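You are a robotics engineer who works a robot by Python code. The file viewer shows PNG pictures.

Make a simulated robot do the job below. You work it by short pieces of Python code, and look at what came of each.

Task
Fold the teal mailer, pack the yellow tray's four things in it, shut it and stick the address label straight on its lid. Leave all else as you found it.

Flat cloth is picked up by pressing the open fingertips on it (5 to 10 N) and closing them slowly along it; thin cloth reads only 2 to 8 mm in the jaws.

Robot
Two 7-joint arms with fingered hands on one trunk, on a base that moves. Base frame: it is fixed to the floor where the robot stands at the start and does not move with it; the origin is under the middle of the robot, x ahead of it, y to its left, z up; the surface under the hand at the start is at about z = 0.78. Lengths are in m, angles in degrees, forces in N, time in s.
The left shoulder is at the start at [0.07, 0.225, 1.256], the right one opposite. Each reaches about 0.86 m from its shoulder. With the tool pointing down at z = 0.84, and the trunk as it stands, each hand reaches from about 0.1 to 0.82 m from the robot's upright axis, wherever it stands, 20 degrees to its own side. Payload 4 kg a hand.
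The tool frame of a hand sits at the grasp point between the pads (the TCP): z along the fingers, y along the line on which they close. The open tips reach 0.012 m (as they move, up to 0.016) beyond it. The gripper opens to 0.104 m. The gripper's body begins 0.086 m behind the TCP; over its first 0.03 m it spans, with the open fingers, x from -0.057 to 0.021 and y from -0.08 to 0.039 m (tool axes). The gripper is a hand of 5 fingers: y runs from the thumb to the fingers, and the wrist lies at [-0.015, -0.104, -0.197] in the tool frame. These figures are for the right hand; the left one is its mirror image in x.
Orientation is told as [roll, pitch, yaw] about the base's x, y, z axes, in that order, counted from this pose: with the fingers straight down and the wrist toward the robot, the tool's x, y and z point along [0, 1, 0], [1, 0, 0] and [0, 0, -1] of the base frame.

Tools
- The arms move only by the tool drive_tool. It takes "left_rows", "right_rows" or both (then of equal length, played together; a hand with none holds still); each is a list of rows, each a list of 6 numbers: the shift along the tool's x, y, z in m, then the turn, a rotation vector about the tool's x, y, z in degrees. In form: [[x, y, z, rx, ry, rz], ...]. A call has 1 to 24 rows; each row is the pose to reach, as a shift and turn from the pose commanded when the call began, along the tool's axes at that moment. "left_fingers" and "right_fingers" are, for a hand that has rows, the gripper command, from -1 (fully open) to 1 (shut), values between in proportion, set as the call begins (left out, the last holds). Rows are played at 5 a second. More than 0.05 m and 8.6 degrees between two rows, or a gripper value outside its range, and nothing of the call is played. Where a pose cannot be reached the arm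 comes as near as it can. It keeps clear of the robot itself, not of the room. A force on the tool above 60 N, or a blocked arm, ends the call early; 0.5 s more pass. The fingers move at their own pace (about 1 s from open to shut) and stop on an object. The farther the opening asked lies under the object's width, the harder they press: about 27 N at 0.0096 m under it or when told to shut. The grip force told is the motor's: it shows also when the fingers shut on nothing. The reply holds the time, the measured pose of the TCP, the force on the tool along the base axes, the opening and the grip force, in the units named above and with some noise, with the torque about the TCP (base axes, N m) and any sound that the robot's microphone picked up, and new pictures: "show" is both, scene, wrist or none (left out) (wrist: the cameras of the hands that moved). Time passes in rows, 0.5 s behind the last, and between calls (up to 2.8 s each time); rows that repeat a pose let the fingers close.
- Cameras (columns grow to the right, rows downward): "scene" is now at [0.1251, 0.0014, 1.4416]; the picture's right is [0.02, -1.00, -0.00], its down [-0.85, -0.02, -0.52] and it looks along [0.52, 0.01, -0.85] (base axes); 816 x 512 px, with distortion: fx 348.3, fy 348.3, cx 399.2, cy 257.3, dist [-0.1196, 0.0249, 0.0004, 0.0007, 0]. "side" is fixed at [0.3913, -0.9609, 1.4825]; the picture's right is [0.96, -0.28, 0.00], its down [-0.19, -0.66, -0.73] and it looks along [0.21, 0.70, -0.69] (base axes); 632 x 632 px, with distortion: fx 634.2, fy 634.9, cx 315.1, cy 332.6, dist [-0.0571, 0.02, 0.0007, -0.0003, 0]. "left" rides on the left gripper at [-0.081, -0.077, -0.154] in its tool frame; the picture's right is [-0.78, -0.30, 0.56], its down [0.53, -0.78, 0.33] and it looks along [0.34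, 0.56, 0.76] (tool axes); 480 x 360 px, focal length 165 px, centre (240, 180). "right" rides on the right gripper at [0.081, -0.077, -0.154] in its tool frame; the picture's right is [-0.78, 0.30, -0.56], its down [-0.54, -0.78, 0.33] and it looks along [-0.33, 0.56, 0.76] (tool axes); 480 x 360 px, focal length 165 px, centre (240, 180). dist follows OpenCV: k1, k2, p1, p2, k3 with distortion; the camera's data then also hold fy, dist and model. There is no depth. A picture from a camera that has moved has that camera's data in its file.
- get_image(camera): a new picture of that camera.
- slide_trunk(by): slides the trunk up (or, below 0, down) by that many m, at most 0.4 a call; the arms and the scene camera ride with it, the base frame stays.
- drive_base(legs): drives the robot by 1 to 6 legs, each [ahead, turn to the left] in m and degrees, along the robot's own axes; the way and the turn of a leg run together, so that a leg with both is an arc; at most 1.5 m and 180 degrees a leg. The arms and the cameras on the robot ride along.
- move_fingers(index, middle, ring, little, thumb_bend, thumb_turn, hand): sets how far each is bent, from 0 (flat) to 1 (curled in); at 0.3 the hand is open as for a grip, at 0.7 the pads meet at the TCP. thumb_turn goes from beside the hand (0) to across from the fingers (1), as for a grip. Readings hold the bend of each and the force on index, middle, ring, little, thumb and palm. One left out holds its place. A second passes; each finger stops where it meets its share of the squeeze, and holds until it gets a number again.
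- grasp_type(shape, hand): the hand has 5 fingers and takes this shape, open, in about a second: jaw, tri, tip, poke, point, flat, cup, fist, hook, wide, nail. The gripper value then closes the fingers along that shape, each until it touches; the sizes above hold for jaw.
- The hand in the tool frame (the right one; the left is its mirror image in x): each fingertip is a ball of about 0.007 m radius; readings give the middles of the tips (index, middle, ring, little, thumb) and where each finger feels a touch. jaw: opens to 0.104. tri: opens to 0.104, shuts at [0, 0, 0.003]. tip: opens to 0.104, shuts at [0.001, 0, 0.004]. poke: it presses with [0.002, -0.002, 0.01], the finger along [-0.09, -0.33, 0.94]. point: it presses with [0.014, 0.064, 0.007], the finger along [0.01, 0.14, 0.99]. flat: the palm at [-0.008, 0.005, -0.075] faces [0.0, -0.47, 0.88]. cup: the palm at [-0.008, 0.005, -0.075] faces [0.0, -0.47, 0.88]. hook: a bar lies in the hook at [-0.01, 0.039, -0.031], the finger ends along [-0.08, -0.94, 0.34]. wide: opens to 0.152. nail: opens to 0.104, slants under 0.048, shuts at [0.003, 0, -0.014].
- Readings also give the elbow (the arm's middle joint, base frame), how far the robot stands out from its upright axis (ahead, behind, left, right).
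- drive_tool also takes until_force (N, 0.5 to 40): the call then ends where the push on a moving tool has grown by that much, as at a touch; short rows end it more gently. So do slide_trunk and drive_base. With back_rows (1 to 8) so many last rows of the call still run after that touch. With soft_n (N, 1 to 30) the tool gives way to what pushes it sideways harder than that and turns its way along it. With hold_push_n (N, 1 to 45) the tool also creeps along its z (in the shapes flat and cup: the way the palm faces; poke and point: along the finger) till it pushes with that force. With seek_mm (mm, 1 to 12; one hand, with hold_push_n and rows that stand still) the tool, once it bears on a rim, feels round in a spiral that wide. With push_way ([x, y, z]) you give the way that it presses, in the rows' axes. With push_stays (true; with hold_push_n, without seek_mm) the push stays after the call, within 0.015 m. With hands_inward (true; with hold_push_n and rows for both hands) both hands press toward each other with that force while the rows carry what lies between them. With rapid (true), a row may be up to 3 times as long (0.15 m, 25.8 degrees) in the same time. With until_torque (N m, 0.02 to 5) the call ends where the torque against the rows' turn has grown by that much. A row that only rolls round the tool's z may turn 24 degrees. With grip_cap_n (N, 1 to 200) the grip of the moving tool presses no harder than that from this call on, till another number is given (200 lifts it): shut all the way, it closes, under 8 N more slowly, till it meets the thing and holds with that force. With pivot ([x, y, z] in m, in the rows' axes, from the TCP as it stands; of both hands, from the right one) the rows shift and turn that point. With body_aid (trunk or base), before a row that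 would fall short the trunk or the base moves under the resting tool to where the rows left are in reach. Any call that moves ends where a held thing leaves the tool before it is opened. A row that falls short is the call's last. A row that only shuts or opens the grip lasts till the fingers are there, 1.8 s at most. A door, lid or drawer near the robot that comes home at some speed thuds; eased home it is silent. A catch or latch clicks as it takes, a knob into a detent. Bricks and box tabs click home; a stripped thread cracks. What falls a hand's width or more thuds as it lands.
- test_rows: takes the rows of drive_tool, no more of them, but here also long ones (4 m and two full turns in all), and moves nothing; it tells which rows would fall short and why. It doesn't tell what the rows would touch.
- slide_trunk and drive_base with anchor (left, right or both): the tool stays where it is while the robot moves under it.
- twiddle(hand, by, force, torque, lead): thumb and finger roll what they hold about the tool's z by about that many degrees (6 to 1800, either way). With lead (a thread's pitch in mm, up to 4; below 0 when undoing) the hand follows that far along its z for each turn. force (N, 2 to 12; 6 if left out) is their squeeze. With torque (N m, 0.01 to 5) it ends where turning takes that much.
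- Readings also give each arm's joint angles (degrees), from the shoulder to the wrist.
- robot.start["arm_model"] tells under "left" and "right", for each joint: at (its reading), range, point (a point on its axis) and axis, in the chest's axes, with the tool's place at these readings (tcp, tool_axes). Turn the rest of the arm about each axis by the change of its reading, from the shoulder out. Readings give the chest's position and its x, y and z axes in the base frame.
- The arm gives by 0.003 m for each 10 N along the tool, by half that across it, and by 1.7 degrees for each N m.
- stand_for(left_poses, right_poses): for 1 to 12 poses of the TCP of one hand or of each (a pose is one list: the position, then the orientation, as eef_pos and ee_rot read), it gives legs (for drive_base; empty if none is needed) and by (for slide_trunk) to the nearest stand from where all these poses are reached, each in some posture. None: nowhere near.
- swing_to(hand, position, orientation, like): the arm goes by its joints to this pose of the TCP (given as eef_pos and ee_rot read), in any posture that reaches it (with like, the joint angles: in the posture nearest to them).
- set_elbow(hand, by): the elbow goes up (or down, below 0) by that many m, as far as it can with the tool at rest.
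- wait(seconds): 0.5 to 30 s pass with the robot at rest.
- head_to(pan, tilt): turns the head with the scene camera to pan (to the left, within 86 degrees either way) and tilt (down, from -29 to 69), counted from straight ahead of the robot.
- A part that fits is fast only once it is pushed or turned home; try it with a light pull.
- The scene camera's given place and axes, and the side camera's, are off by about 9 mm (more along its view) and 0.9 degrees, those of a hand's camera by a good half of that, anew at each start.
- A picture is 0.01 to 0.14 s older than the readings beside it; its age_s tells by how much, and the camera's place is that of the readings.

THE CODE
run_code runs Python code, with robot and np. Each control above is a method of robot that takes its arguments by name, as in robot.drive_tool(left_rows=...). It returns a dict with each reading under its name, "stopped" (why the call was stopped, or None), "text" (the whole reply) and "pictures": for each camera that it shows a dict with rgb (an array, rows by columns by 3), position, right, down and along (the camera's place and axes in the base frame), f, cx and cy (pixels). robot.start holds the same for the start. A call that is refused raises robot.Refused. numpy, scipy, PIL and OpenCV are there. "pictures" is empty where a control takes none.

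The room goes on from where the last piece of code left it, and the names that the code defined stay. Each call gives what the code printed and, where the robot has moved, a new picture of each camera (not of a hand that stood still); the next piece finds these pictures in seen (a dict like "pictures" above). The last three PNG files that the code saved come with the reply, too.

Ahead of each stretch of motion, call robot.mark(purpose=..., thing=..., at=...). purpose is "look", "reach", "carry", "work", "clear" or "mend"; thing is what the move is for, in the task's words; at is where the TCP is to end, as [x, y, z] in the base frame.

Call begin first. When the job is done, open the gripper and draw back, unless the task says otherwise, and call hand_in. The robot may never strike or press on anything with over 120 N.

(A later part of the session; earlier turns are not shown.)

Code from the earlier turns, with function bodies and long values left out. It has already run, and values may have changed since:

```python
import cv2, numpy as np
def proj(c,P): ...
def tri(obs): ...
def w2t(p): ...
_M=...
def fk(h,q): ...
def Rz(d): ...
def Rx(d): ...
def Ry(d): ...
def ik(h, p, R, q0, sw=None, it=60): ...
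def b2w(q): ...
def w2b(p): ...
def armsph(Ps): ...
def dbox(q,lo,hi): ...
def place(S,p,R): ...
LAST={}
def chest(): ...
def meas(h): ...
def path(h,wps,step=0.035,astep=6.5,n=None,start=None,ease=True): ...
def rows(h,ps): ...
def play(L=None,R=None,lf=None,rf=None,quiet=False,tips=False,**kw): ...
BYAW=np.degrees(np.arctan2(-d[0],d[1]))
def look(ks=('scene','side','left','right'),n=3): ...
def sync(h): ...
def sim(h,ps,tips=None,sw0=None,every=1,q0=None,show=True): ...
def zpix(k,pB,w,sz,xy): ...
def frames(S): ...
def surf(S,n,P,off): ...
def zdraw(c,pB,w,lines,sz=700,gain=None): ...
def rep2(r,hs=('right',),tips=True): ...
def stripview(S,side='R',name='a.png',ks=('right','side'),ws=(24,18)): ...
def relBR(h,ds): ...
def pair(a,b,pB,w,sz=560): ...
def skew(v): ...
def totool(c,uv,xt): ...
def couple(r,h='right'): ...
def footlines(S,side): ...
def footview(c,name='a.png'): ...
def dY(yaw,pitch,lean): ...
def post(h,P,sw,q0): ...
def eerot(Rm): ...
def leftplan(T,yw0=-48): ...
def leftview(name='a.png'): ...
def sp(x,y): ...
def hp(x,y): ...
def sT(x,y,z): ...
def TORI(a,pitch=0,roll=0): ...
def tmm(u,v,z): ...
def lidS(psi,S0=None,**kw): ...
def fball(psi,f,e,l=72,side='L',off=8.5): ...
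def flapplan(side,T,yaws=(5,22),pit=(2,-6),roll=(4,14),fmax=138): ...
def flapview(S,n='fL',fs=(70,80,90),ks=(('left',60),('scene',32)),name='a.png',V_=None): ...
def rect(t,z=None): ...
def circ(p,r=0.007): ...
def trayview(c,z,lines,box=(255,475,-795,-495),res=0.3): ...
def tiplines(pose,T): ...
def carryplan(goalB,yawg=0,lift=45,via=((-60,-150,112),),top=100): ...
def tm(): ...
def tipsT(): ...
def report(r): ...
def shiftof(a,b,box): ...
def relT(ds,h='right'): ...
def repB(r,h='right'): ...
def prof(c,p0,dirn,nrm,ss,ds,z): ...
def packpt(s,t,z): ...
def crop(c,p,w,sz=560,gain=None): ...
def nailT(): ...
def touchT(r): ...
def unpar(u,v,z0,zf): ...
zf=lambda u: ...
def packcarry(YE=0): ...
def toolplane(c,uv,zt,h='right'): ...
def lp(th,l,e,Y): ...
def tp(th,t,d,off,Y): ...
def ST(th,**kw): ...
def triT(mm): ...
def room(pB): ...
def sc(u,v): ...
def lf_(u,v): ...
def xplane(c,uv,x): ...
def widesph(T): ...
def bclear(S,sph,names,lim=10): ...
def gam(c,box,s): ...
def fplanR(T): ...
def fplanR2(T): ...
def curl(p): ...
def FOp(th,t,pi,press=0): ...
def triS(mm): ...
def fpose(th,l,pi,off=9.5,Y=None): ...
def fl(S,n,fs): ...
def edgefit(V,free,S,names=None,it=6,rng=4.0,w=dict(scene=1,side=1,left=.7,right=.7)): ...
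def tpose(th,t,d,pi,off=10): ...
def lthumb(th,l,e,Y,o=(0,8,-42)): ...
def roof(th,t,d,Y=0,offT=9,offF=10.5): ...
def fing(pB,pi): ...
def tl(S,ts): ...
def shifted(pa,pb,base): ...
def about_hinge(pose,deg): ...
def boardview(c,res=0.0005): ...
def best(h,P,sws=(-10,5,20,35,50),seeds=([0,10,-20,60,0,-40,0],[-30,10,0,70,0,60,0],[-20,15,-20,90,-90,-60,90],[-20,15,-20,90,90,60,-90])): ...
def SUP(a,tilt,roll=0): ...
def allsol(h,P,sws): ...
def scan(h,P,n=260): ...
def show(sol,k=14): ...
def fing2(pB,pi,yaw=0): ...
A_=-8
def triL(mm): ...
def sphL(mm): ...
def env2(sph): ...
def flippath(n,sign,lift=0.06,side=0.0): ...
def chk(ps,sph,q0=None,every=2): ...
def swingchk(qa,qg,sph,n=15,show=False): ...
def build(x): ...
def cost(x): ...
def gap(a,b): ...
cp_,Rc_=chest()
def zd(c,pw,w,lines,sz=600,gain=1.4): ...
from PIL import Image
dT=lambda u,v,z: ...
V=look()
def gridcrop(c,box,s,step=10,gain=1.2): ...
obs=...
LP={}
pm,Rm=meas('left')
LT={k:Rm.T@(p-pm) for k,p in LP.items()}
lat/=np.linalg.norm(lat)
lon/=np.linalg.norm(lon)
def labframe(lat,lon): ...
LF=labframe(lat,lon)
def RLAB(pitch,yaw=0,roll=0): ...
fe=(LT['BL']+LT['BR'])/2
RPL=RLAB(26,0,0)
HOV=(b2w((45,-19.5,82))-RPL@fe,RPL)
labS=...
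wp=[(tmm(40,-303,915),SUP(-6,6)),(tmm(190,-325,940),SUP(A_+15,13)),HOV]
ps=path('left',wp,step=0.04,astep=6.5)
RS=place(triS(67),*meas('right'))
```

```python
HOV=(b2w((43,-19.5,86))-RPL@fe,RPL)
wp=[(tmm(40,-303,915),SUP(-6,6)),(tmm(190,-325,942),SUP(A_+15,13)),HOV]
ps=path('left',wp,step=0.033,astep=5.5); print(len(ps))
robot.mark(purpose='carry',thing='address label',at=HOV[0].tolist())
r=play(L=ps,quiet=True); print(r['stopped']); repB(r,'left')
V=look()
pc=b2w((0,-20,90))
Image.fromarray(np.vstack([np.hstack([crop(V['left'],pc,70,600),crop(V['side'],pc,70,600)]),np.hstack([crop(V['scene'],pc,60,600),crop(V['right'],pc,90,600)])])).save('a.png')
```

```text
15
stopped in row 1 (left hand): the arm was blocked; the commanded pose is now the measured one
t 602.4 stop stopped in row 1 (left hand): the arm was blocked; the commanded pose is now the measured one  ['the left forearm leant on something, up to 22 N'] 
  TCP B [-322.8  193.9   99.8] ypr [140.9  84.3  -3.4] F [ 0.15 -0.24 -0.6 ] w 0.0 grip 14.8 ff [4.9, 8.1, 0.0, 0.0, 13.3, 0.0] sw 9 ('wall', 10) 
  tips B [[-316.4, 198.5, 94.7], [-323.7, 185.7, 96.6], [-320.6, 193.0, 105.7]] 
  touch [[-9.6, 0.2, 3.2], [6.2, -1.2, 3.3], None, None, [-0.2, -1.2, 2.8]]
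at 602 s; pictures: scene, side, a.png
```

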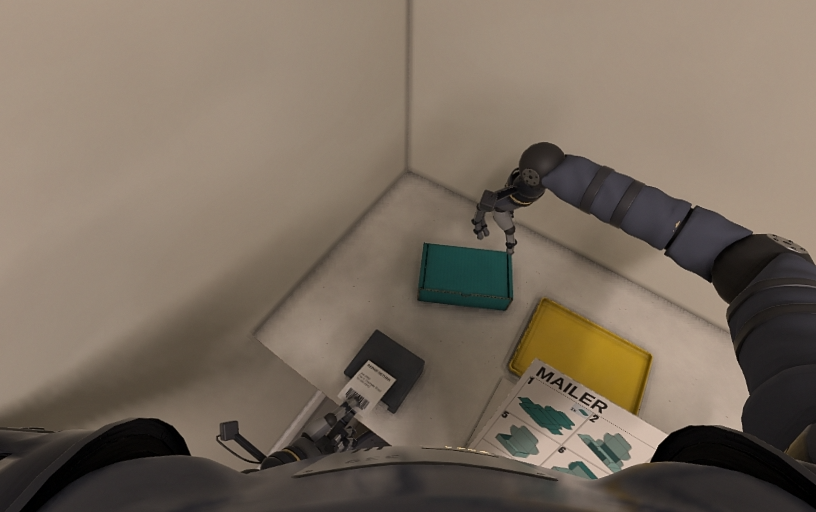

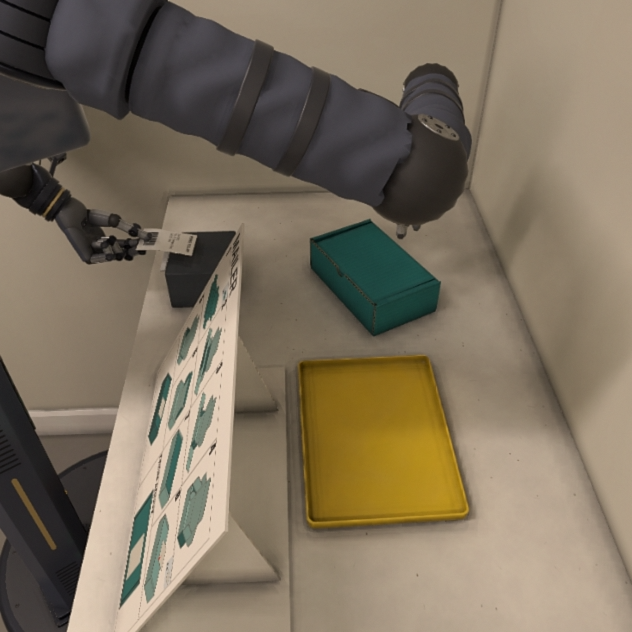

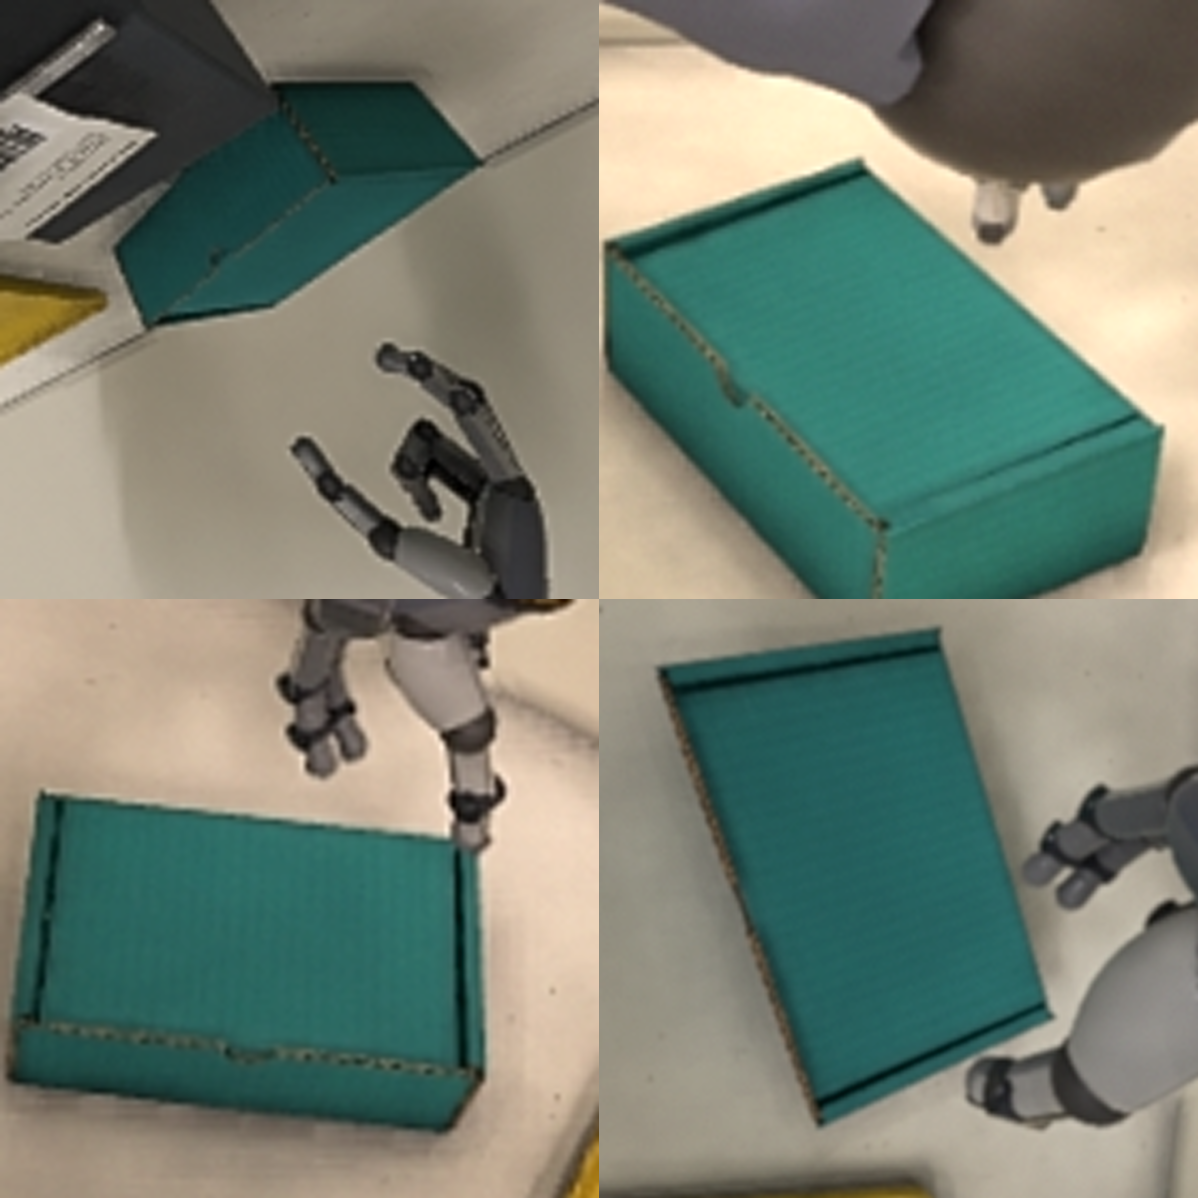

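```python
print(r['text'])
print(np.round(w2t(np.array(LAST['left_elbow']))*1000), np.round(w2t(meas('left')[0])*1000,1))
cp2,Rc2=chest(); W=fk('left',np.array(LAST['left_joint angles']))[2]@Rc2.T+cp2
print(np.round(w2t(W)*1000))
```

```text
time: 602.4
left_eef_pos: [0.3651, -0.0445, 0.8798]
left_ee_rot: [-3.4, 84.3, 153.8]
left_contact_force: [0.2, -0.2, -0.6]
left_moment: [0.0, -0.01, 0.01]
left_grip_width: 0.0
left_finger_force: 14.8
left_shape: tri
left_bend: [0.71, 0.71, 1.0, 1.0, 0.71, 1.0]
left_finger forces: [4.9, 8.1, 0.0, 0.0, 13.3, 0.0]
left_fingertips: [[-0.0075, 0.0049, 0.003], [0.0072, 0.0027, 0.0044], [0.0243, -0.0052, -0.067], [0.0374, -0.0055, -0.071], [-0.0006, -0.0061, 0.0017]]
left_touch: [[-0.0096, 0.0002, 0.0032], [0.0062, -0.0012, 0.0033], -, -, [-0.0002, -0.0012, 0.0028]]
left_joint angles: [0.6, 56.5, -90.3, 123.4, -51.5, -44.5, -100.7]
left_elbow: [0.0983, 0.2776, 1.1431]
right_eef_pos: [0.7591, -0.205, 0.9293]
right_ee_rot: [0.3, 22.6, 52.8]
right_contact_force: [0.0, -0.3, -0.7]
right_moment: [-0.03, 0.03, 0.02]
right_grip_width: 0.0667
right_finger_force: 0.1
right_shape: tri
right_bend: [0.45, 0.45, 0.95, 0.96, 0.44, 0.99]
right_finger forces: [0.1, 0.1, 0.0, 0.1, 0.0, 0.0]
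right_fingertips: [[0.0093, 0.0406, 0.0041], [-0.009, 0.0399, 0.0043], [-0.0251, -0.0077, -0.0567], [-0.0359, -0.0083, -0.0617], [0.0, -0.0414, 0.0028]]
right_joint angles: [59.0, 37.8, -76.7, 84.7, 63.4, -67.4, 13.1]
right_elbow: [0.6136, -0.5002, 1.2063]
left joints allow a turn about the tool's z of: [130.0, -40.0]
the left forearm leant on something, up to 22 N
trunk travel left (down, up): [-0.838, 0.102]
robot x, y, heading: [0.1901, -0.2123, 19.3]
stands out: [0.62, 0.27, 0.552, 0.487]
chest position: [0.1896, -0.2123, 1.3418]
chest axes: [[0.9444, 0.3288, -0.0001], [-0.3288, 0.9444, 0.0002], [0.0002, -0.0001, 1.0]]
head pan, tilt: [1.1, 58.6]
stops so far: 1
stopped in row 1 (left hand): the arm was blocked; the commanded pose is now the measured one
[-323.  -55. 1143.] [  15.5 -301.1  879.8]
[[-140. -339. 1342.]
 [-179. -281. 1342.]
 [-224. -212. 1287.]
 [-324.  -60. 1143.]
 [-277. -129. 1086.]
 [-170. -291. 1003.]
 [-130. -297.  966.]]
at 602 s; pictures: none, as the robot has not moved
```

```python
print(_M['left']['rng'].tolist())
print('chest T',np.round(w2t(cp2)*1000),'cp_',np.round(w2t(cp_)*1000))
qprev=np.array([-29.6, 51.0, -54.4, 123.9, -42.8, -29.9, -123.0]); qnow=np.array(LAST['left_joint angles'])
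print(np.round(w2t(fk('left',qprev)[2]@Rc2.T+cp2)*1000))
sync('left')
def fam(pose,q0,sws):
    for s in sws:
        q,e=ik('left',Rc2.T@(pose[0]-cp2),Rc2.T@pose[1],q0,sw=s); W=fk('left',q)[2]@Rc2.T+cp2
        print('  sw',s,'e%.3f'%e,np.round(q).astype(int).tolist(),'elbow',np.round(w2t(W[3])*1000).astype(int),sorted(env2(armsph(W)).items(),key=lambda x:x[1])[:2])
o=sim('left',ps,triL(3),q0=qprev,show=False)
for i,x in enumerate(o): print(i,np.round(w2t(ps[i][0])*1000).astype(int),'e%.3f'%x[0],np.round(x[1]).astype(int).tolist(),'sw %.0f'%x[2],x[3])
print('from now'); o2=sim('left',ps,triL(3),q0=qnow,show=False)
for i,x in enumerate(o2): print(i,np.round(w2t(ps[i][0])*1000).astype(int),'e%.3f'%x[0],np.round(x[1]).astype(int).tolist(),'sw %.0f'%x[2],x[3])
```

```text
[[-66.0, 170.0], [-23.0, 147.0], [-147.0, 147.0], [2.0, 144.0], [-164.0, 164.0], [-115.0, 115.0], [-172.0, 172.0]]
chest T [-113. -507. 1342.] cp_ [-113. -508. 1343.]
[[-140. -339. 1342.]
 [-179. -281. 1342.]
 [-247. -234. 1288.]
 [-398. -131. 1145.]
 [-329. -179. 1088.]
 [-171. -291. 1005.]
 [-131. -296.  968.]]
0 [  27 -302  901] e0.000 [-28, 51, -56, 128, -38, -35, -126] sw 3 {'wall': 75, 'back': 744, 'board': 329, 'disp': 204}
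1 [  41 -303  915] e0.000 [-25, 50, -57, 131, -35, -39, -129] sw 9 {'wall': 75, 'back': 738, 'board': 322, 'disp': 205}
2 [  59 -305  922] e0.000 [-22, 47, -59, 132, -30, -44, -133] sw 10 {'wall': 82, 'back': 717, 'board': 308, 'disp': 200}
3 [  82 -308  929] e0.000 [-18, 43, -59, 133, -26, -51, -136] sw 11 {'wall': 94, 'back': 691, 'board': 288, 'disp': 195}
4 [ 109 -312  935] e0.000 [-14, 37, -60, 132, -22, -58, -139] sw 11 {'wall': 110, 'back': 660, 'board': 263, 'disp': 190}
5 [ 140 -317  939] e0.000 [-10, 30, -60, 130, -20, -64, -142] sw 10 {'wall': 130, 'back': 626, 'board': 235, 'disp': 187}
6 [ 172 -322  942] e0.000 [-7, 23, -60, 127, -18, -70, -143] sw 9 {'wall': 152, 'back': 589, 'board': 205, 'disp': 185}
7 [ 202 -327  942] e0.000 [-3, 16, -59, 122, -17, -75, -144] sw 8 {'wall': 173, 'back': 553, 'board': 176, 'disp': 178}
8 [ 232 -332  940] e0.000 [0, 10, -58, 117, -16, -78, -145] sw 7 {'wall': 190, 'back': 518, 'board': 148, 'disp': 167}
9 [ 260 -336  936] e0.000 [3, 5, -57, 111, -16, -80, -144] sw 7 {'wall': 206, 'back': 484, 'board': 122, 'disp': 157}
10 [ 286 -341  931] e0.000 [6, 0, -57, 105, -16, -81, -144] sw 6 {'wall': 211, 'back': 451, 'board': 99, 'disp': 148}
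11 [ 311 -345  925] e0.000 [9, -4, -56, 99, -16, -81, -143] sw 6 {'wall': 211, 'back': 421, 'board': 81, 'disp': 142}
12 [ 333 -349  918] e0.000 [11, -8, -55, 92, -16, -81, -142] sw 5 {'wall': 211, 'back': 393, 'board': 70, 'disp': 140}
13 [ 354 -352  911] e0.000 [14, -12, -54, 85, -16, -80, -141] sw 5 {'wall': 211, 'back': 367, 'board': 65, 'disp': 141}
14 [ 374 -356  903] e0.000 [16, -15, -53, 78, -16, -79, -139] sw 5 {'wall': 211, 'back': 342, 'board': 65, 'disp': 145}
from now
0 [  27 -302  901] e0.000 [2, 57, -90, 128, -46, -48, -105] sw 24 {'wall': 6, 'back': 744, 'board': 329, 'disp': 204}
1 [  41 -303  915] e0.000 [3, 56, -90, 131, -42, -51, -108] sw 29 {'wall': 7, 'back': 738, 'board': 322, 'disp': 205}
2 [  59 -305  922] e0.000 [5, 52, -89, 132, -37, -55, -112] sw 31 {'wall': 12, 'back': 717, 'board': 308, 'disp': 200}
3 [  82 -308  929] e0.000 [7, 48, -88, 133, -31, -60, -115] sw 32 {'wall': 20, 'back': 691, 'board': 288, 'disp': 195}
4 [ 109 -312  935] e0.000 [10, 43, -86, 132, -25, -66, -118] sw 33 {'wall': 31, 'back': 660, 'board': 263, 'disp': 190}
5 [ 140 -317  939] e0.000 [13, 36, -84, 130, -19, -72, -120] sw 33 {'wall': 47, 'back': 626, 'board': 235, 'disp': 187}
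6 [ 172 -322  942] e0.000 [15, 30, -81, 127, -15, -76, -121] sw 33 {'wall': 64, 'back': 589, 'board': 205, 'disp': 187}
7 [ 202 -327  942] e0.000 [17, 24, -79, 122, -11, -80, -122] sw 32 {'wall': 82, 'back': 553, 'board': 176, 'disp': 180}
8 [ 232 -332  940] e0.000 [20, 18, -77, 117, -8, -83, -123] sw 32 {'wall': 99, 'back': 518, 'board': 148, 'disp': 172}
9 [ 260 -336  936] e0.000 [22, 13, -75, 111, -6, -84, -123] sw 32 {'wall': 116, 'back': 484, 'board': 122, 'disp': 163}
10 [ 286 -341  931] e0.000 [23, 8, -74, 105, -4, -85, -124] sw 31 {'wall': 132, 'back': 451, 'board': 99, 'disp': 156}
11 [ 311 -345  925] e0.000 [25, 4, -73, 99, -2, -84, -124] sw 31 {'wall': 148, 'back': 421, 'board': 81, 'disp': 153}
12 [ 333 -349  918] e0.000 [27, 0, -72, 92, -1, -84, -124] sw 30 {'wall': 163, 'back': 393, 'board': 70, 'disp': 152}
13 [ 354 -352  911] e0.000 [28, -4, -71, 85, -1, -83, -123] sw 30 {'wall': 177, 'back': 367, 'board': 65, 'disp': 155}
14 [ 374 -356  903] e0.000 [30, -8, -70, 78, 0, -81, -123] sw 29 {'wall': 192, 'back': 342, 'board': 65, 'disp': 160}
at 602 s; pictures: none, as the robot has not moved
```

```python
t=robot.test_rows(left_rows=rows('left',ps)); print({k:v for k,v in t.items() if k!='pictures'})
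def chestP(q): return fk('left',q)[2]
for nm,oo in (('prev',o),('now',o2)):
    print(nm)
    for i,x in enumerate(oo[::2]):
        Ps=chestP(x[1]); fa=np.array([Ps[3]+(Ps[5]-Ps[3])*f for f in np.linspace(0,1,11)]); k=np.argmin(np.hypot(fa[:,0],fa[:,1]))
        print(2*i,'E',np.round(Ps[3]*1000).astype(int),'W',np.round(Ps[5]*1000).astype(int),'nearest',np.round(fa[k]*1000).astype(int),int(np.hypot(*fa[k][:2])*1000))
c=V['side']; im=np.ascontiguousarray(np.clip(c['rgb']*1.3,0,255).astype(np.uint8)); im=cv2.resize(im[0:400,0:300],None,fx=3,fy=3,interpolation=cv2.INTER_CUBIC)
for z,col in ((-0.1,(255,0,0)),(-0.2,(0,255,0)),(-0.3,(0,200,255))):
    for rr in (0.12,0.16):
        P=np.array([[rr*np.cos(a),rr*np.sin(a),z] for a in np.linspace(-1.2,2.2,30)])@Rc2.T+cp2
        cv2.polylines(im,[np.round((proj(c,P)+0.5)*3).astype(np.int32)],False,col,1,cv2.LINE_AA)
Image.fromarray(im).save('a.png')
```

```text
{'stopped': None, 'text': 'every row is in reach\nleft fingertips at the last pose, as now bent (base frame): [[0.698, -0.178, 0.899], [0.702, -0.193, 0.9], [0.643, -0.217, 0.935], [0.64, -0.23, 0.937], [0.703, -0.185, 0.909]]', 'every row is in reach': '', 'left fingertips at the last pose, as now bent (base frame)': [[0.698, -0.178, 0.899], [0.702, -0.193, 0.9], [0.643, -0.217, 0.935], [0.64, -0.23, 0.937], [0.703, -0.185, 0.909]]}
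prev
0 E [ -21  473 -199] W [  80  203 -316] nearest [  80  203 -316] 217
2 E [  -9  456 -223] W [ 101  173 -291] nearest [ 101  173 -291] 200
4 E [  11  409 -269] W [ 137  124 -272] nearest [ 137  124 -272] 184
6 E [  43  337 -310] W [ 182   64 -256] nearest [ 168   91 -262] 191
8 E [  80  267 -328] W [ 230    7 -248] nearest [ 170  111 -280] 202
10 E [ 114  208 -327] W [ 275  -46 -248] nearest [ 179  107 -296] 208
12 E [ 144  162 -316] W [ 315  -90 -254] nearest [ 178  111 -304] 209
14 E [ 170  122 -297] W [ 350 -129 -264] nearest [ 170  122 -297] 209
now
0 E [  76  490 -198] W [  80  203 -316] nearest [  80  203 -316] 217
2 E [  90  474 -216] W [ 101  173 -291] nearest [ 101  173 -291] 200
4 E [ 116  434 -252] W [ 137  124 -271] nearest [ 137  124 -271] 184
6 E [ 150  372 -285] W [ 182   64 -256] nearest [ 182   64 -256] 193
8 E [ 181  309 -300] W [ 230    7 -248] nearest [ 225   37 -254] 227
10 E [ 206  253 -300] W [ 275  -46 -248] nearest [ 254   44 -264] 257
12 E [ 224  204 -292] W [ 315  -90 -254] nearest [ 260   86 -277] 274
14 E [ 237  160 -277] W [ 350 -129 -264] nearest [ 260  102 -275] 279
at 602 s; pictures: scene, side, a.png
```

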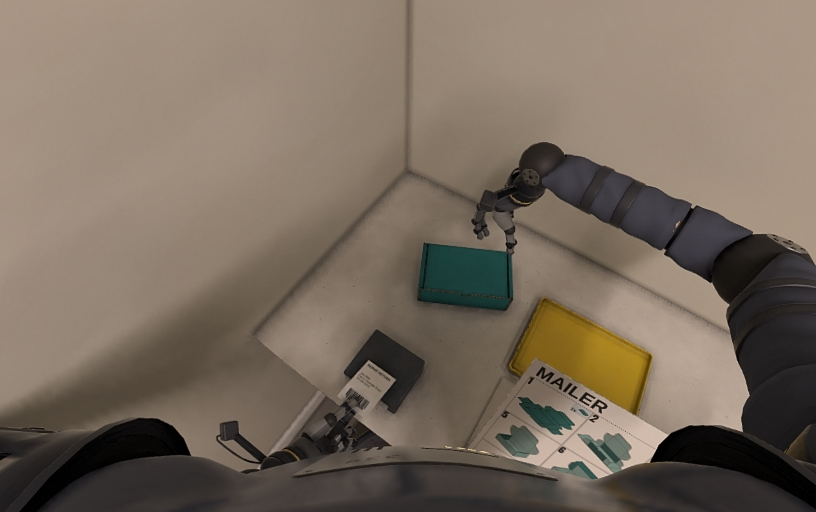

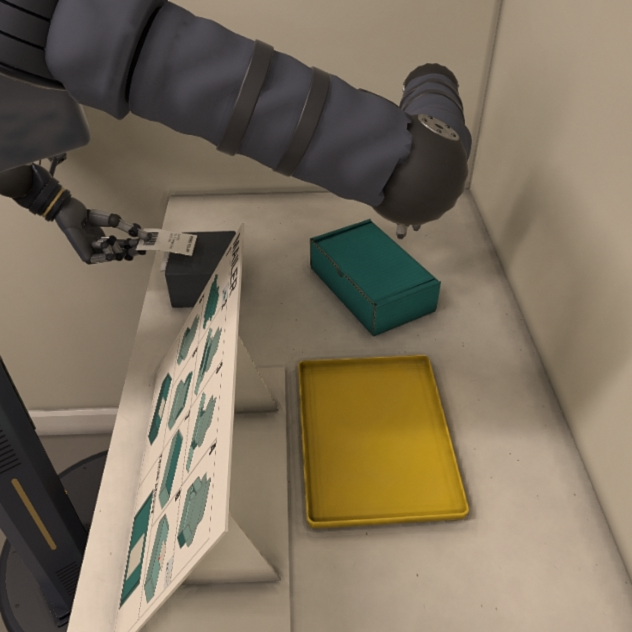

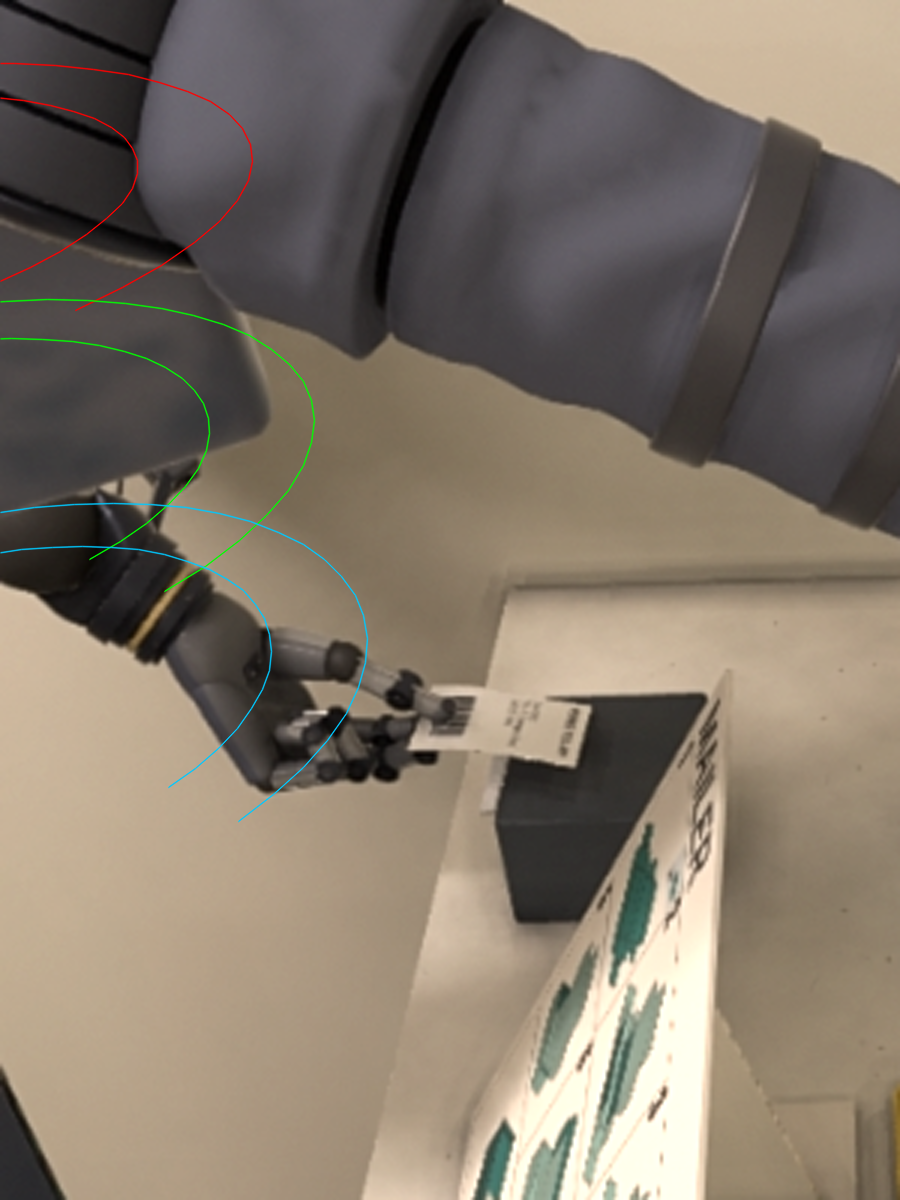

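```python
cp_,Rc_=chest()
def ev(ps,q0):
    o=sim('left',ps,triL(3),q0=q0,show=False)
    for i,(p,x) in enumerate(zip(ps,o)):
        Ps=chestP(x[1]); W=Ps@Rc_.T+cp_; S=armsph(Ps)
        tor=int((dbox(S[3:,:3],[-0.14,-0.13,-0.22],[0.14,0.13,0.05])-S[3:,3]).min()*1000)
        print(i,np.round(w2t(p[0])*1000).astype(int),'e%.3f'%x[0],np.round(x[1]).astype(int).tolist(),'sw %.0f'%x[2],'wall',x[3]['wall'],'board',x[3]['board'],'torso',tor,'hand',sorted(env2(place(sphL(3),*p)).items(),key=lambda x:x[1])[0],'label',sorted(env2(place(labS,*p)).items(),key=lambda x:x[1])[0])
    return o
print('old prev'); _=ev(ps[::2],qprev)
print('old now'); _=ev(ps[::2],qnow)
print('new')
wp1=[(tmm(45,-303,912),SUP(-8,-1)),(tmm(130,-303,935),SUP(-6,-2)),(tmm(250,-315,938),SUP(2,4))]
p1=path('left',wp1,step=0.03,astep=5.5); oa=ev(p1,qnow)
fam(p1[-1],oa[-1][1],[20,30,40,50,60,70,80])
p2=path('left',[HOV],step=0.03,astep=5.5,start=p1[-1]); ob=ev(p2,oa[-1][1])
fam(HOV,ob[-1][1],[20,30,40,50,60,70,80])
```

```text
old prev
0 [  27 -302  901] e0.000 [-28, 51, -56, 128, -38, -35, -126] sw 3 wall 75 board 329 torso 78 hand ('disp', 18) label ('disp', 28)
1 [  59 -305  922] e0.000 [-22, 47, -59, 132, -30, -44, -133] sw 11 wall 82 board 308 torso 41 hand ('disp', 31) label ('disp', 47)
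2 [ 109 -312  935] e0.000 [-14, 37, -60, 132, -22, -58, -139] sw 11 wall 109 board 263 torso 9 hand ('disp', 45) label ('disp', 61)
3 [ 172 -322  942] e0.000 [-7, 23, -60, 127, -18, -70, -143] sw 9 wall 151 board 205 torso 6 hand ('disp', 54) label ('disp', 80)
4 [ 232 -332  940] e0.000 [0, 10, -58, 117, -16, -78, -144] sw 7 wall 189 board 148 torso 22 hand ('disp', 60) label ('box', 62)
5 [ 286 -341  931] e0.000 [6, 0, -57, 105, -16, -81, -144] sw 6 wall 211 board 99 torso 27 hand ('disp', 73) label ('box', 50)
6 [ 333 -349  918] e0.000 [11, -8, -55, 92, -16, -81, -142] sw 5 wall 211 board 70 torso -3 hand ('box', 49) label ('box', 34)
7 [ 374 -356  903] e0.000 [17, -15, -53, 78, -16, -79, -139] sw 5 wall 211 board 65 torso -30 hand ('box', 31) label ('box', 16)
old now
0 [  27 -302  901] e0.000 [2, 57, -90, 128, -46, -48, -105] sw 24 wall 6 board 329 torso 78 hand ('disp', 18) label ('disp', 28)
1 [  59 -305  922] e0.000 [5, 52, -89, 132, -37, -55, -112] sw 31 wall 12 board 308 torso 41 hand ('disp', 31) label ('disp', 47)
2 [ 109 -312  935] e0.000 [10, 43, -86, 132, -25, -66, -118] sw 33 wall 32 board 263 torso 9 hand ('disp', 45) label ('disp', 61)
3 [ 172 -322  942] e0.000 [15, 30, -81, 127, -15, -76, -121] sw 33 wall 65 board 205 torso 12 hand ('disp', 54) label ('disp', 80)
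4 [ 232 -332  940] e0.000 [19, 18, -77, 117, -8, -83, -123] sw 32 wall 100 board 148 torso 40 hand ('disp', 60) label ('box', 62)
5 [ 286 -341  931] e0.000 [23, 8, -74, 105, -4, -85, -124] sw 31 wall 133 board 99 torso 48 hand ('disp', 73) label ('box', 50)
6 [ 333 -349  918] e0.000 [27, 0, -71, 92, -2, -84, -124] sw 30 wall 163 board 70 torso 24 hand ('box', 49) label ('box', 34)
7 [ 374 -356  903] e0.000 [30, -8, -70, 78, 0, -81, -123] sw 29 wall 193 board 65 torso 3 hand ('box', 31) label ('box', 16)
new
0 [  27 -302  896] e0.000 [1, 57, -90, 125, -53, -44, -100] sw 25 wall 8 board 330 torso 95 hand ('disp', 11) label ('disp', 27)
1 [  41 -303  910] e0.000 [1, 56, -89, 125, -55, -44, -98] sw 34 wall 9 board 325 torso 90 hand ('disp', 15) label ('disp', 44)
2 [  59 -303  919] e0.000 [3, 55, -88, 126, -52, -44, -101] sw 40 wall 10 board 315 torso 79 hand ('disp', 22) label ('disp', 55)
3 [  83 -303  927] e0.000 [6, 52, -88, 127, -46, -46, -105] sw 44 wall 10 board 301 torso 66 hand ('disp', 29) label ('disp', 64)
4 [ 111 -303  933] e0.000 [9, 49, -87, 127, -41, -47, -108] sw 47 wall 12 board 284 torso 54 hand ('disp', 34) label ('disp', 71)
5 [ 138 -303  935] e0.000 [12, 46, -86, 125, -35, -49, -111] sw 47 wall 16 board 265 torso 48 hand ('disp', 37) label ('disp', 74)
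6 [ 164 -305  936] e0.000 [15, 41, -85, 124, -29, -53, -114] sw 46 wall 23 board 244 torso 44 hand ('disp', 40) label ('disp', 76)
7 [ 189 -307  937] e0.000 [18, 37, -84, 122, -24, -56, -116] sw 45 wall 31 board 224 torso 45 hand ('disp', 42) label ('disp', 79)
8 [ 211 -310  938] e0.000 [20, 33, -84, 120, -20, -59, -117] sw 44 wall 39 board 206 torso 50 hand ('disp', 44) label ('box', 77)
9 [ 231 -312  938] e0.000 [22, 30, -83, 118, -17, -61, -118] sw 44 wall 48 board 189 torso 55 hand ('disp', 46) label ('box', 76)
10 [ 250 -315  938] e0.000 [23, 26, -82, 115, -15, -63, -119] sw 43 wall 57 board 174 torso 62 hand ('disp', 48) label ('box', 75)
  sw 20 e0.000 [4, 20, -61, 115, -15, -58, -141] elbow [-208 -184 1027] [('wall', 133), ('disp', 151)]
  sw 30 e0.000 [12, 24, -70, 115, -15, -60, -132] elbow [-184 -147 1040] [('wall', 97), ('disp', 153)]
  sw 40 e0.000 [20, 26, -79, 115, -15, -63, -122] elbow [-157 -116 1057] [('wall', 65), ('disp', 157)]
  sw 50 e0.000 [29, 27, -89, 115, -14, -65, -113] elbow [-126  -90 1077] [('wall', 39), ('disp', 158)]
  sw 60 e0.000 [39, 26, -99, 115, -13, -67, -104] elbow [ -93  -71 1102] [('wall', 21), ('disp', 158)]
  sw 70 e0.000 [47, 24, -108, 115, -11, -69, -94] elbow [ -59  -59 1128] [('wall', 9), ('disp', 158)]
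  sw 80 e0.000 [56, 21, -117, 115, -10, -70, -85] elbow [ -24  -55 1157] [('wall', 5), ('disp', 158)]
0 [ 267 -321  933] e0.000 [24, 22, -81, 112, -11, -67, -120] sw 41 wall 72 board 152 torso 67 hand ('disp', 51) label ('box', 66)
1 [ 288 -328  927] e0.000 [26, 16, -79, 107, -8, -71, -120] sw 39 wall 91 board 127 torso 71 hand ('disp', 60) label ('box', 56)
2 [ 312 -335  920] e0.000 [27, 10, -78, 101, -4, -75, -121] sw 38 wall 115 board 99 torso 53 hand ('box', 52) label ('box', 44)
3 [ 336 -343  914] e0.000 [29, 3, -76, 93, -1, -78, -121] sw 36 wall 141 board 76 torso 35 hand ('box', 42) label ('box', 33)
4 [ 356 -350  908] e0.000 [31, -2, -74, 85, 1, -80, -121] sw 34 wall 163 board 66 torso 19 hand ('box', 36) label ('box', 24)
5 [ 374 -356  903] e0.000 [32, -7, -72, 78, 3, -81, -121] sw 33 wall 183 board 65 torso 7 hand ('box', 31) label ('box', 16)
  sw 20 e0.000 [25, -10, -63, 78, -6, -80, -129] elbow [ -18 -267 1053] [('board', 65), ('disp', 151)]
  sw 30 e0.000 [30, -8, -70, 78, 0, -81, -123] elbow [  -3 -242 1065] [('board', 65), ('disp', 161)]
  sw 40 e0.000 [36, -6, -77, 78, 7, -80, -116] elbow [  14 -219 1081] [('board', 65), ('wall', 169)]
  sw 50 e0.000 [42, -5, -85, 78, 13, -79, -110] elbow [  32 -201 1101] [('board', 65), ('wall', 151)]
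  sw 60 e0.000 [48, -5, -92, 78, 20, -77, -104] elbow [  51 -188 1124] [('board', 65), ('wall', 137)]
  sw 70 e0.000 [54, -6, -99, 78, 26, -75, -98] elbow [  69 -179 1149] [('board', 65), ('wall', 129)]
  sw 80 e0.000 [60, -7, -107, 78, 32, -72, -92] elbow [  87 -176 1176] [('board', 65), ('wall', 126)]
at 602 s; pictures: none, as the robot has not moved
```

```python
wp1=[(tmm(36,-318,903),SUP(-7,-1)),(tmm(105,-328,930),SUP(-7,-6)),(tmm(210,-328,940),SUP(-3,-3)),(tmm(305,-335,930),SUP(5,10))]
p1=path('left',wp1,step=0.03,astep=5.5); oa=ev(p1,qnow)
fam(p1[-1],oa[-1][1],[30,40,50,60,70,80])
p2=path('left',[HOV],step=0.03,astep=5.5,start=p1[-1]); ob=ev(p2,oa[-1][1])
print(robot.test_rows(left_rows=rows('left',p1))['text'])
```

```text
0 [  25 -311  893] e0.000 [0, 55, -90, 124, -56, -45, -99] sw -4 wall 16 board 324 torso 95 hand ('disp', 9) label ('disp', 25)
1 [  38 -319  904] e0.000 [-1, 53, -89, 123, -59, -46, -97] sw -3 wall 23 board 314 torso 90 hand ('disp', 11) label ('disp', 40)
2 [  56 -324  914] e0.000 [0, 51, -89, 124, -57, -46, -99] sw 11 wall 26 board 302 torso 80 hand ('disp', 18) label ('disp', 52)
3 [  80 -326  924] e0.000 [3, 49, -88, 124, -54, -46, -102] sw 22 wall 28 board 287 torso 72 hand ('disp', 23) label ('disp', 63)
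4 [ 107 -328  930] e0.000 [5, 46, -87, 123, -51, -46, -104] sw 30 wall 32 board 270 torso 68 hand ('disp', 26) label ('disp', 69)
5 [ 134 -329  934] e0.000 [8, 42, -86, 123, -44, -48, -108] sw 34 wall 36 board 250 torso 57 hand ('disp', 31) label ('disp', 73)
6 [ 163 -328  938] e0.000 [12, 39, -85, 122, -37, -51, -112] sw 37 wall 40 board 231 torso 48 hand ('disp', 35) label ('disp', 76)
7 [ 192 -328  940] e0.000 [15, 35, -84, 120, -32, -53, -114] sw 39 wall 46 board 212 torso 50 hand ('disp', 38) label ('disp', 81)
8 [ 219 -328  940] e0.000 [18, 31, -83, 118, -26, -56, -117] sw 40 wall 53 board 192 torso 51 hand ('disp', 41) label ('box', 85)
9 [ 243 -330  939] e0.000 [21, 26, -82, 115, -19, -60, -119] sw 40 wall 62 board 172 torso 57 hand ('disp', 44) label ('box', 79)
10 [ 265 -331  936] e0.000 [23, 22, -81, 112, -14, -64, -121] sw 40 wall 73 board 154 torso 64 hand ('disp', 51) label ('box', 73)
11 [ 286 -333  934] e0.000 [25, 18, -80, 109, -9, -67, -122] sw 40 wall 84 board 136 torso 72 hand ('disp', 61) label ('box', 66)
12 [ 305 -335  930] e0.000 [27, 14, -79, 105, -6, -70, -123] sw 40 wall 95 board 121 torso 66 hand ('box', 61) label ('box', 59)
  sw 30 e0.000 [19, 12, -70, 105, -8, -69, -132] elbow [-112 -175 1036] [('board', 121), ('wall', 124)]
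  sw 40 e0.000 [27, 14, -79, 105, -6, -70, -123] elbow [ -88 -145 1054] [('wall', 95), ('board', 121)]
  sw 50 e0.000 [35, 15, -87, 105, -3, -70, -115] elbow [ -62 -122 1077] [('wall', 71), ('board', 121)]
  sw 60 e0.000 [43, 15, -96, 105, 0, -70, -106] elbow [ -34 -105 1103] [('wall', 54), ('board', 121)]
  sw 70 e0.000 [51, 14, -104, 105, 3, -70, -97] elbow [  -5  -94 1132] [('wall', 43), ('board', 121)]
  sw 80 e0.000 [58, 11, -112, 105, 6, -70, -89] elbow [  23  -90 1163] [('wall', 40), ('board', 121)]
0 [ 317 -339  925] e0.000 [28, 11, -78, 101, -4, -72, -123] sw 39 wall 109 board 105 torso 56 hand ('box', 55) label ('box', 51)
1 [ 331 -343  920] e0.000 [28, 6, -76, 96, -2, -75, -123] sw 37 wall 128 board 87 torso 43 hand ('box', 47) label ('box', 42)
2 [ 347 -348  913] e0.000 [30, 1, -75, 90, 0, -78, -122] sw 35 wall 149 board 72 torso 29 hand ('box', 40) label ('box', 32)
3 [ 362 -352  907] e0.000 [31, -4, -73, 84, 1, -80, -122] sw 34 wall 168 board 66 torso 16 hand ('box', 35) label ('box', 23)
4 [ 374 -356  903] e0.000 [32, -7, -72, 78, 2, -81, -121] sw 33 wall 185 board 65 torso 6 hand ('box', 31) label ('box', 16)
every row is in reach
left fingertips at the last pose, as now bent (base frame): [[0.64, -0.141, 0.926], [0.639, -0.156, 0.928], [0.57, -0.163, 0.948], [0.563, -0.175, 0.95], [0.64, -0.148, 0.937]]
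at 602 s; pictures: scene, side
```

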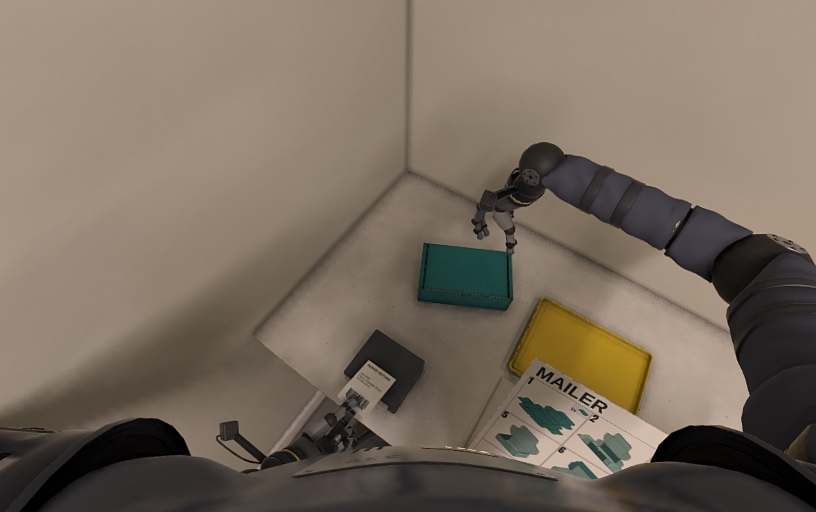

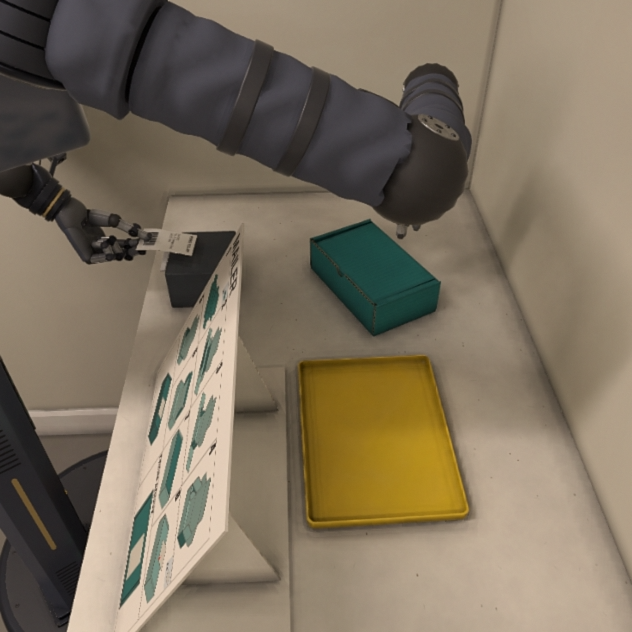

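```python
robot.mark(purpose='carry',thing='address label',at=p1[-1][0].tolist())
r=play(L=p1,quiet=True); print(r['stopped']); repB(r,'left'); print(LAST['left_joint angles'],np.round(w2t(np.array(LAST['left_elbow']))*1000))
V=look()
pc=meas('left')[0]+meas('left')[1]@[0,0,0.035]
Image.fromarray(np.vstack([np.hstack([crop(V['left'],pc,70,600),crop(V['side'],pc,70,600)]),np.hstack([crop(V['scene'],pc,60,600),crop(V['right'],pc,90,600)])])).save('a.png')
```

```text
None
t 605.5 stop None  [] 
  TCP B [-80.4  28.2 151. ] ypr [158.5  80.    0.5] F [-0.97  0.22  0.  ] w 0.0 grip 15.0 ff [4.9, 8.8, 0.0, 0.0, 14.1, 0.0] sw 40 ('wall', 98) 
  tips B [[-74.5, 34.3, 145.0], [-79.5, 20.1, 147.6], [-76.2, 27.1, 155.7]] 
  touch [[-8.9, 0.2, 3.0], [6.3, -2.0, 2.6], None, None, [-0.2, -1.7, 2.7]]
[27.2, 13.6, -79.0, 104.2, -5.9, -70.0, -122.6] [ -85. -151. 1057.]
at 605 s; pictures: scene, left, side, a.png
```

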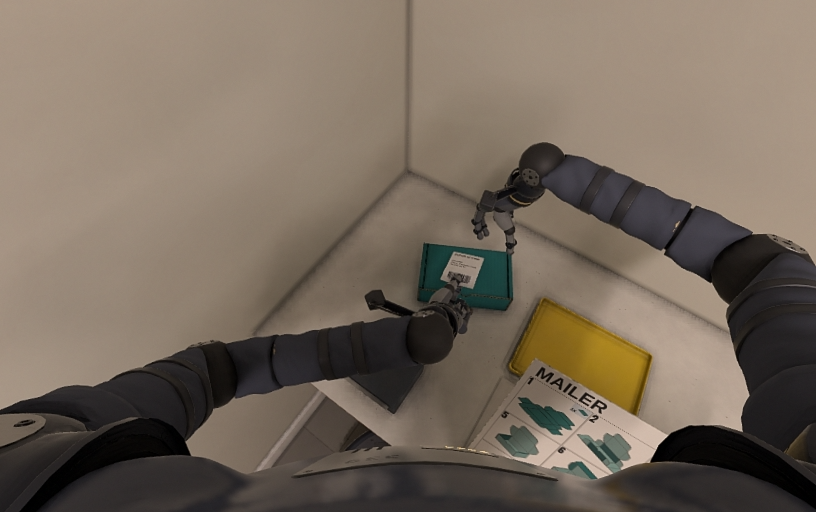

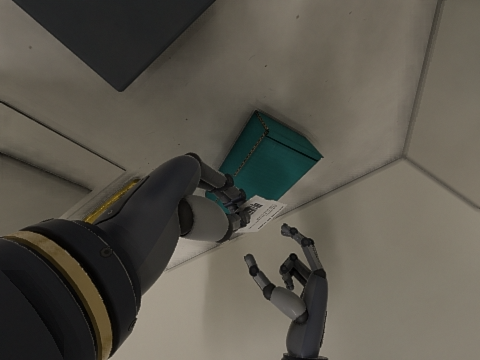

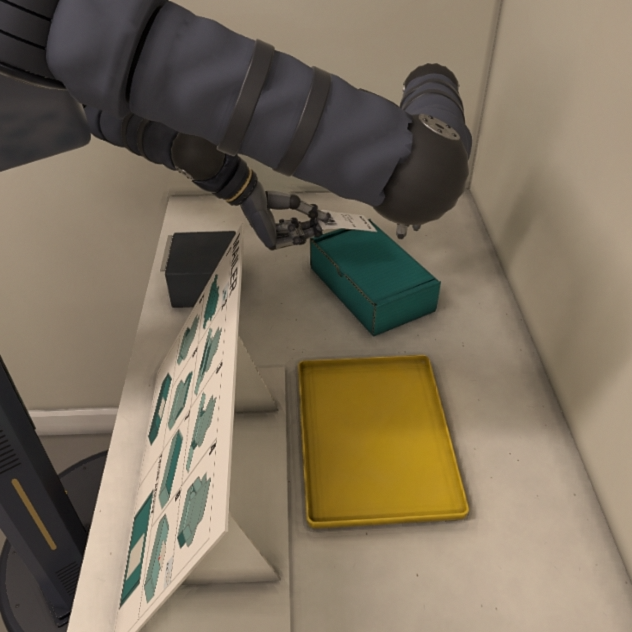

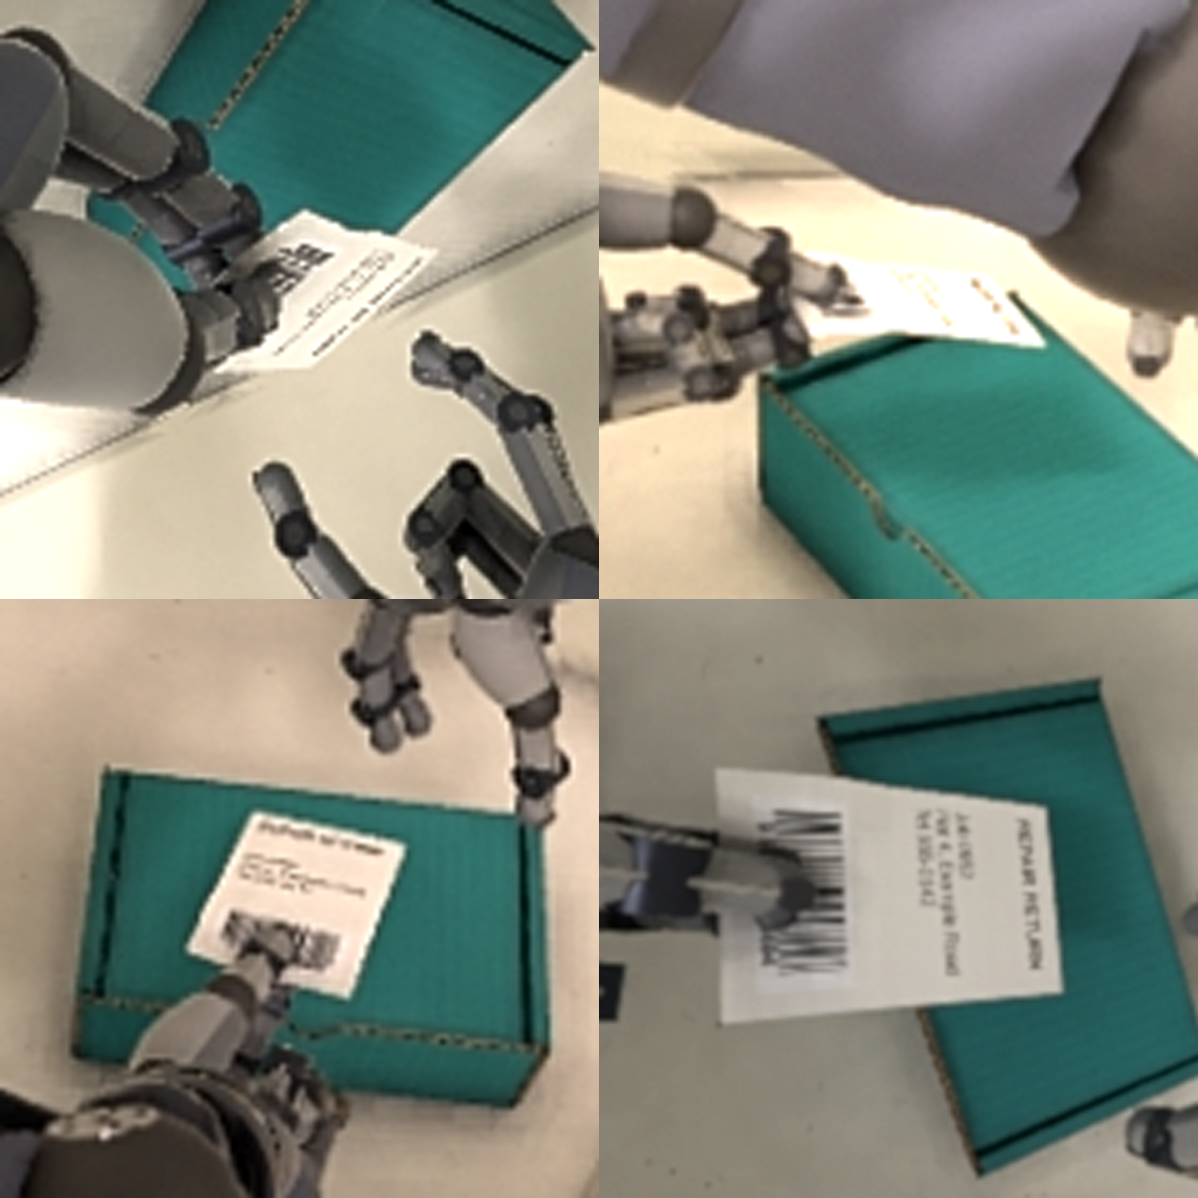

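```python
def cbox(c,p,w):
    u,v=proj(c,np.array([p]))[0].astype(int); return (u-w,v-w,u+w,v+w)
pc=meas('left')[0]+meas('left')[1]@[0,0,0.038]
Image.fromarray(np.hstack([gridcrop(V['right'],cbox(V['right'],pc,65),6,gain=1.3),gridcrop(V['scene'],cbox(V['scene'],pc,39),10,gain=1.2)])).save('a.png')
Image.fromarray(np.hstack([gridcrop(V['left'],cbox(V['left'],pc,39),10,gain=1.0),gridcrop(V['side'],cbox(V['side'],pc,39),10,gain=1.0)])).save('b.png')
```

```text
at 605 s; pictures: a.png, b.png
```

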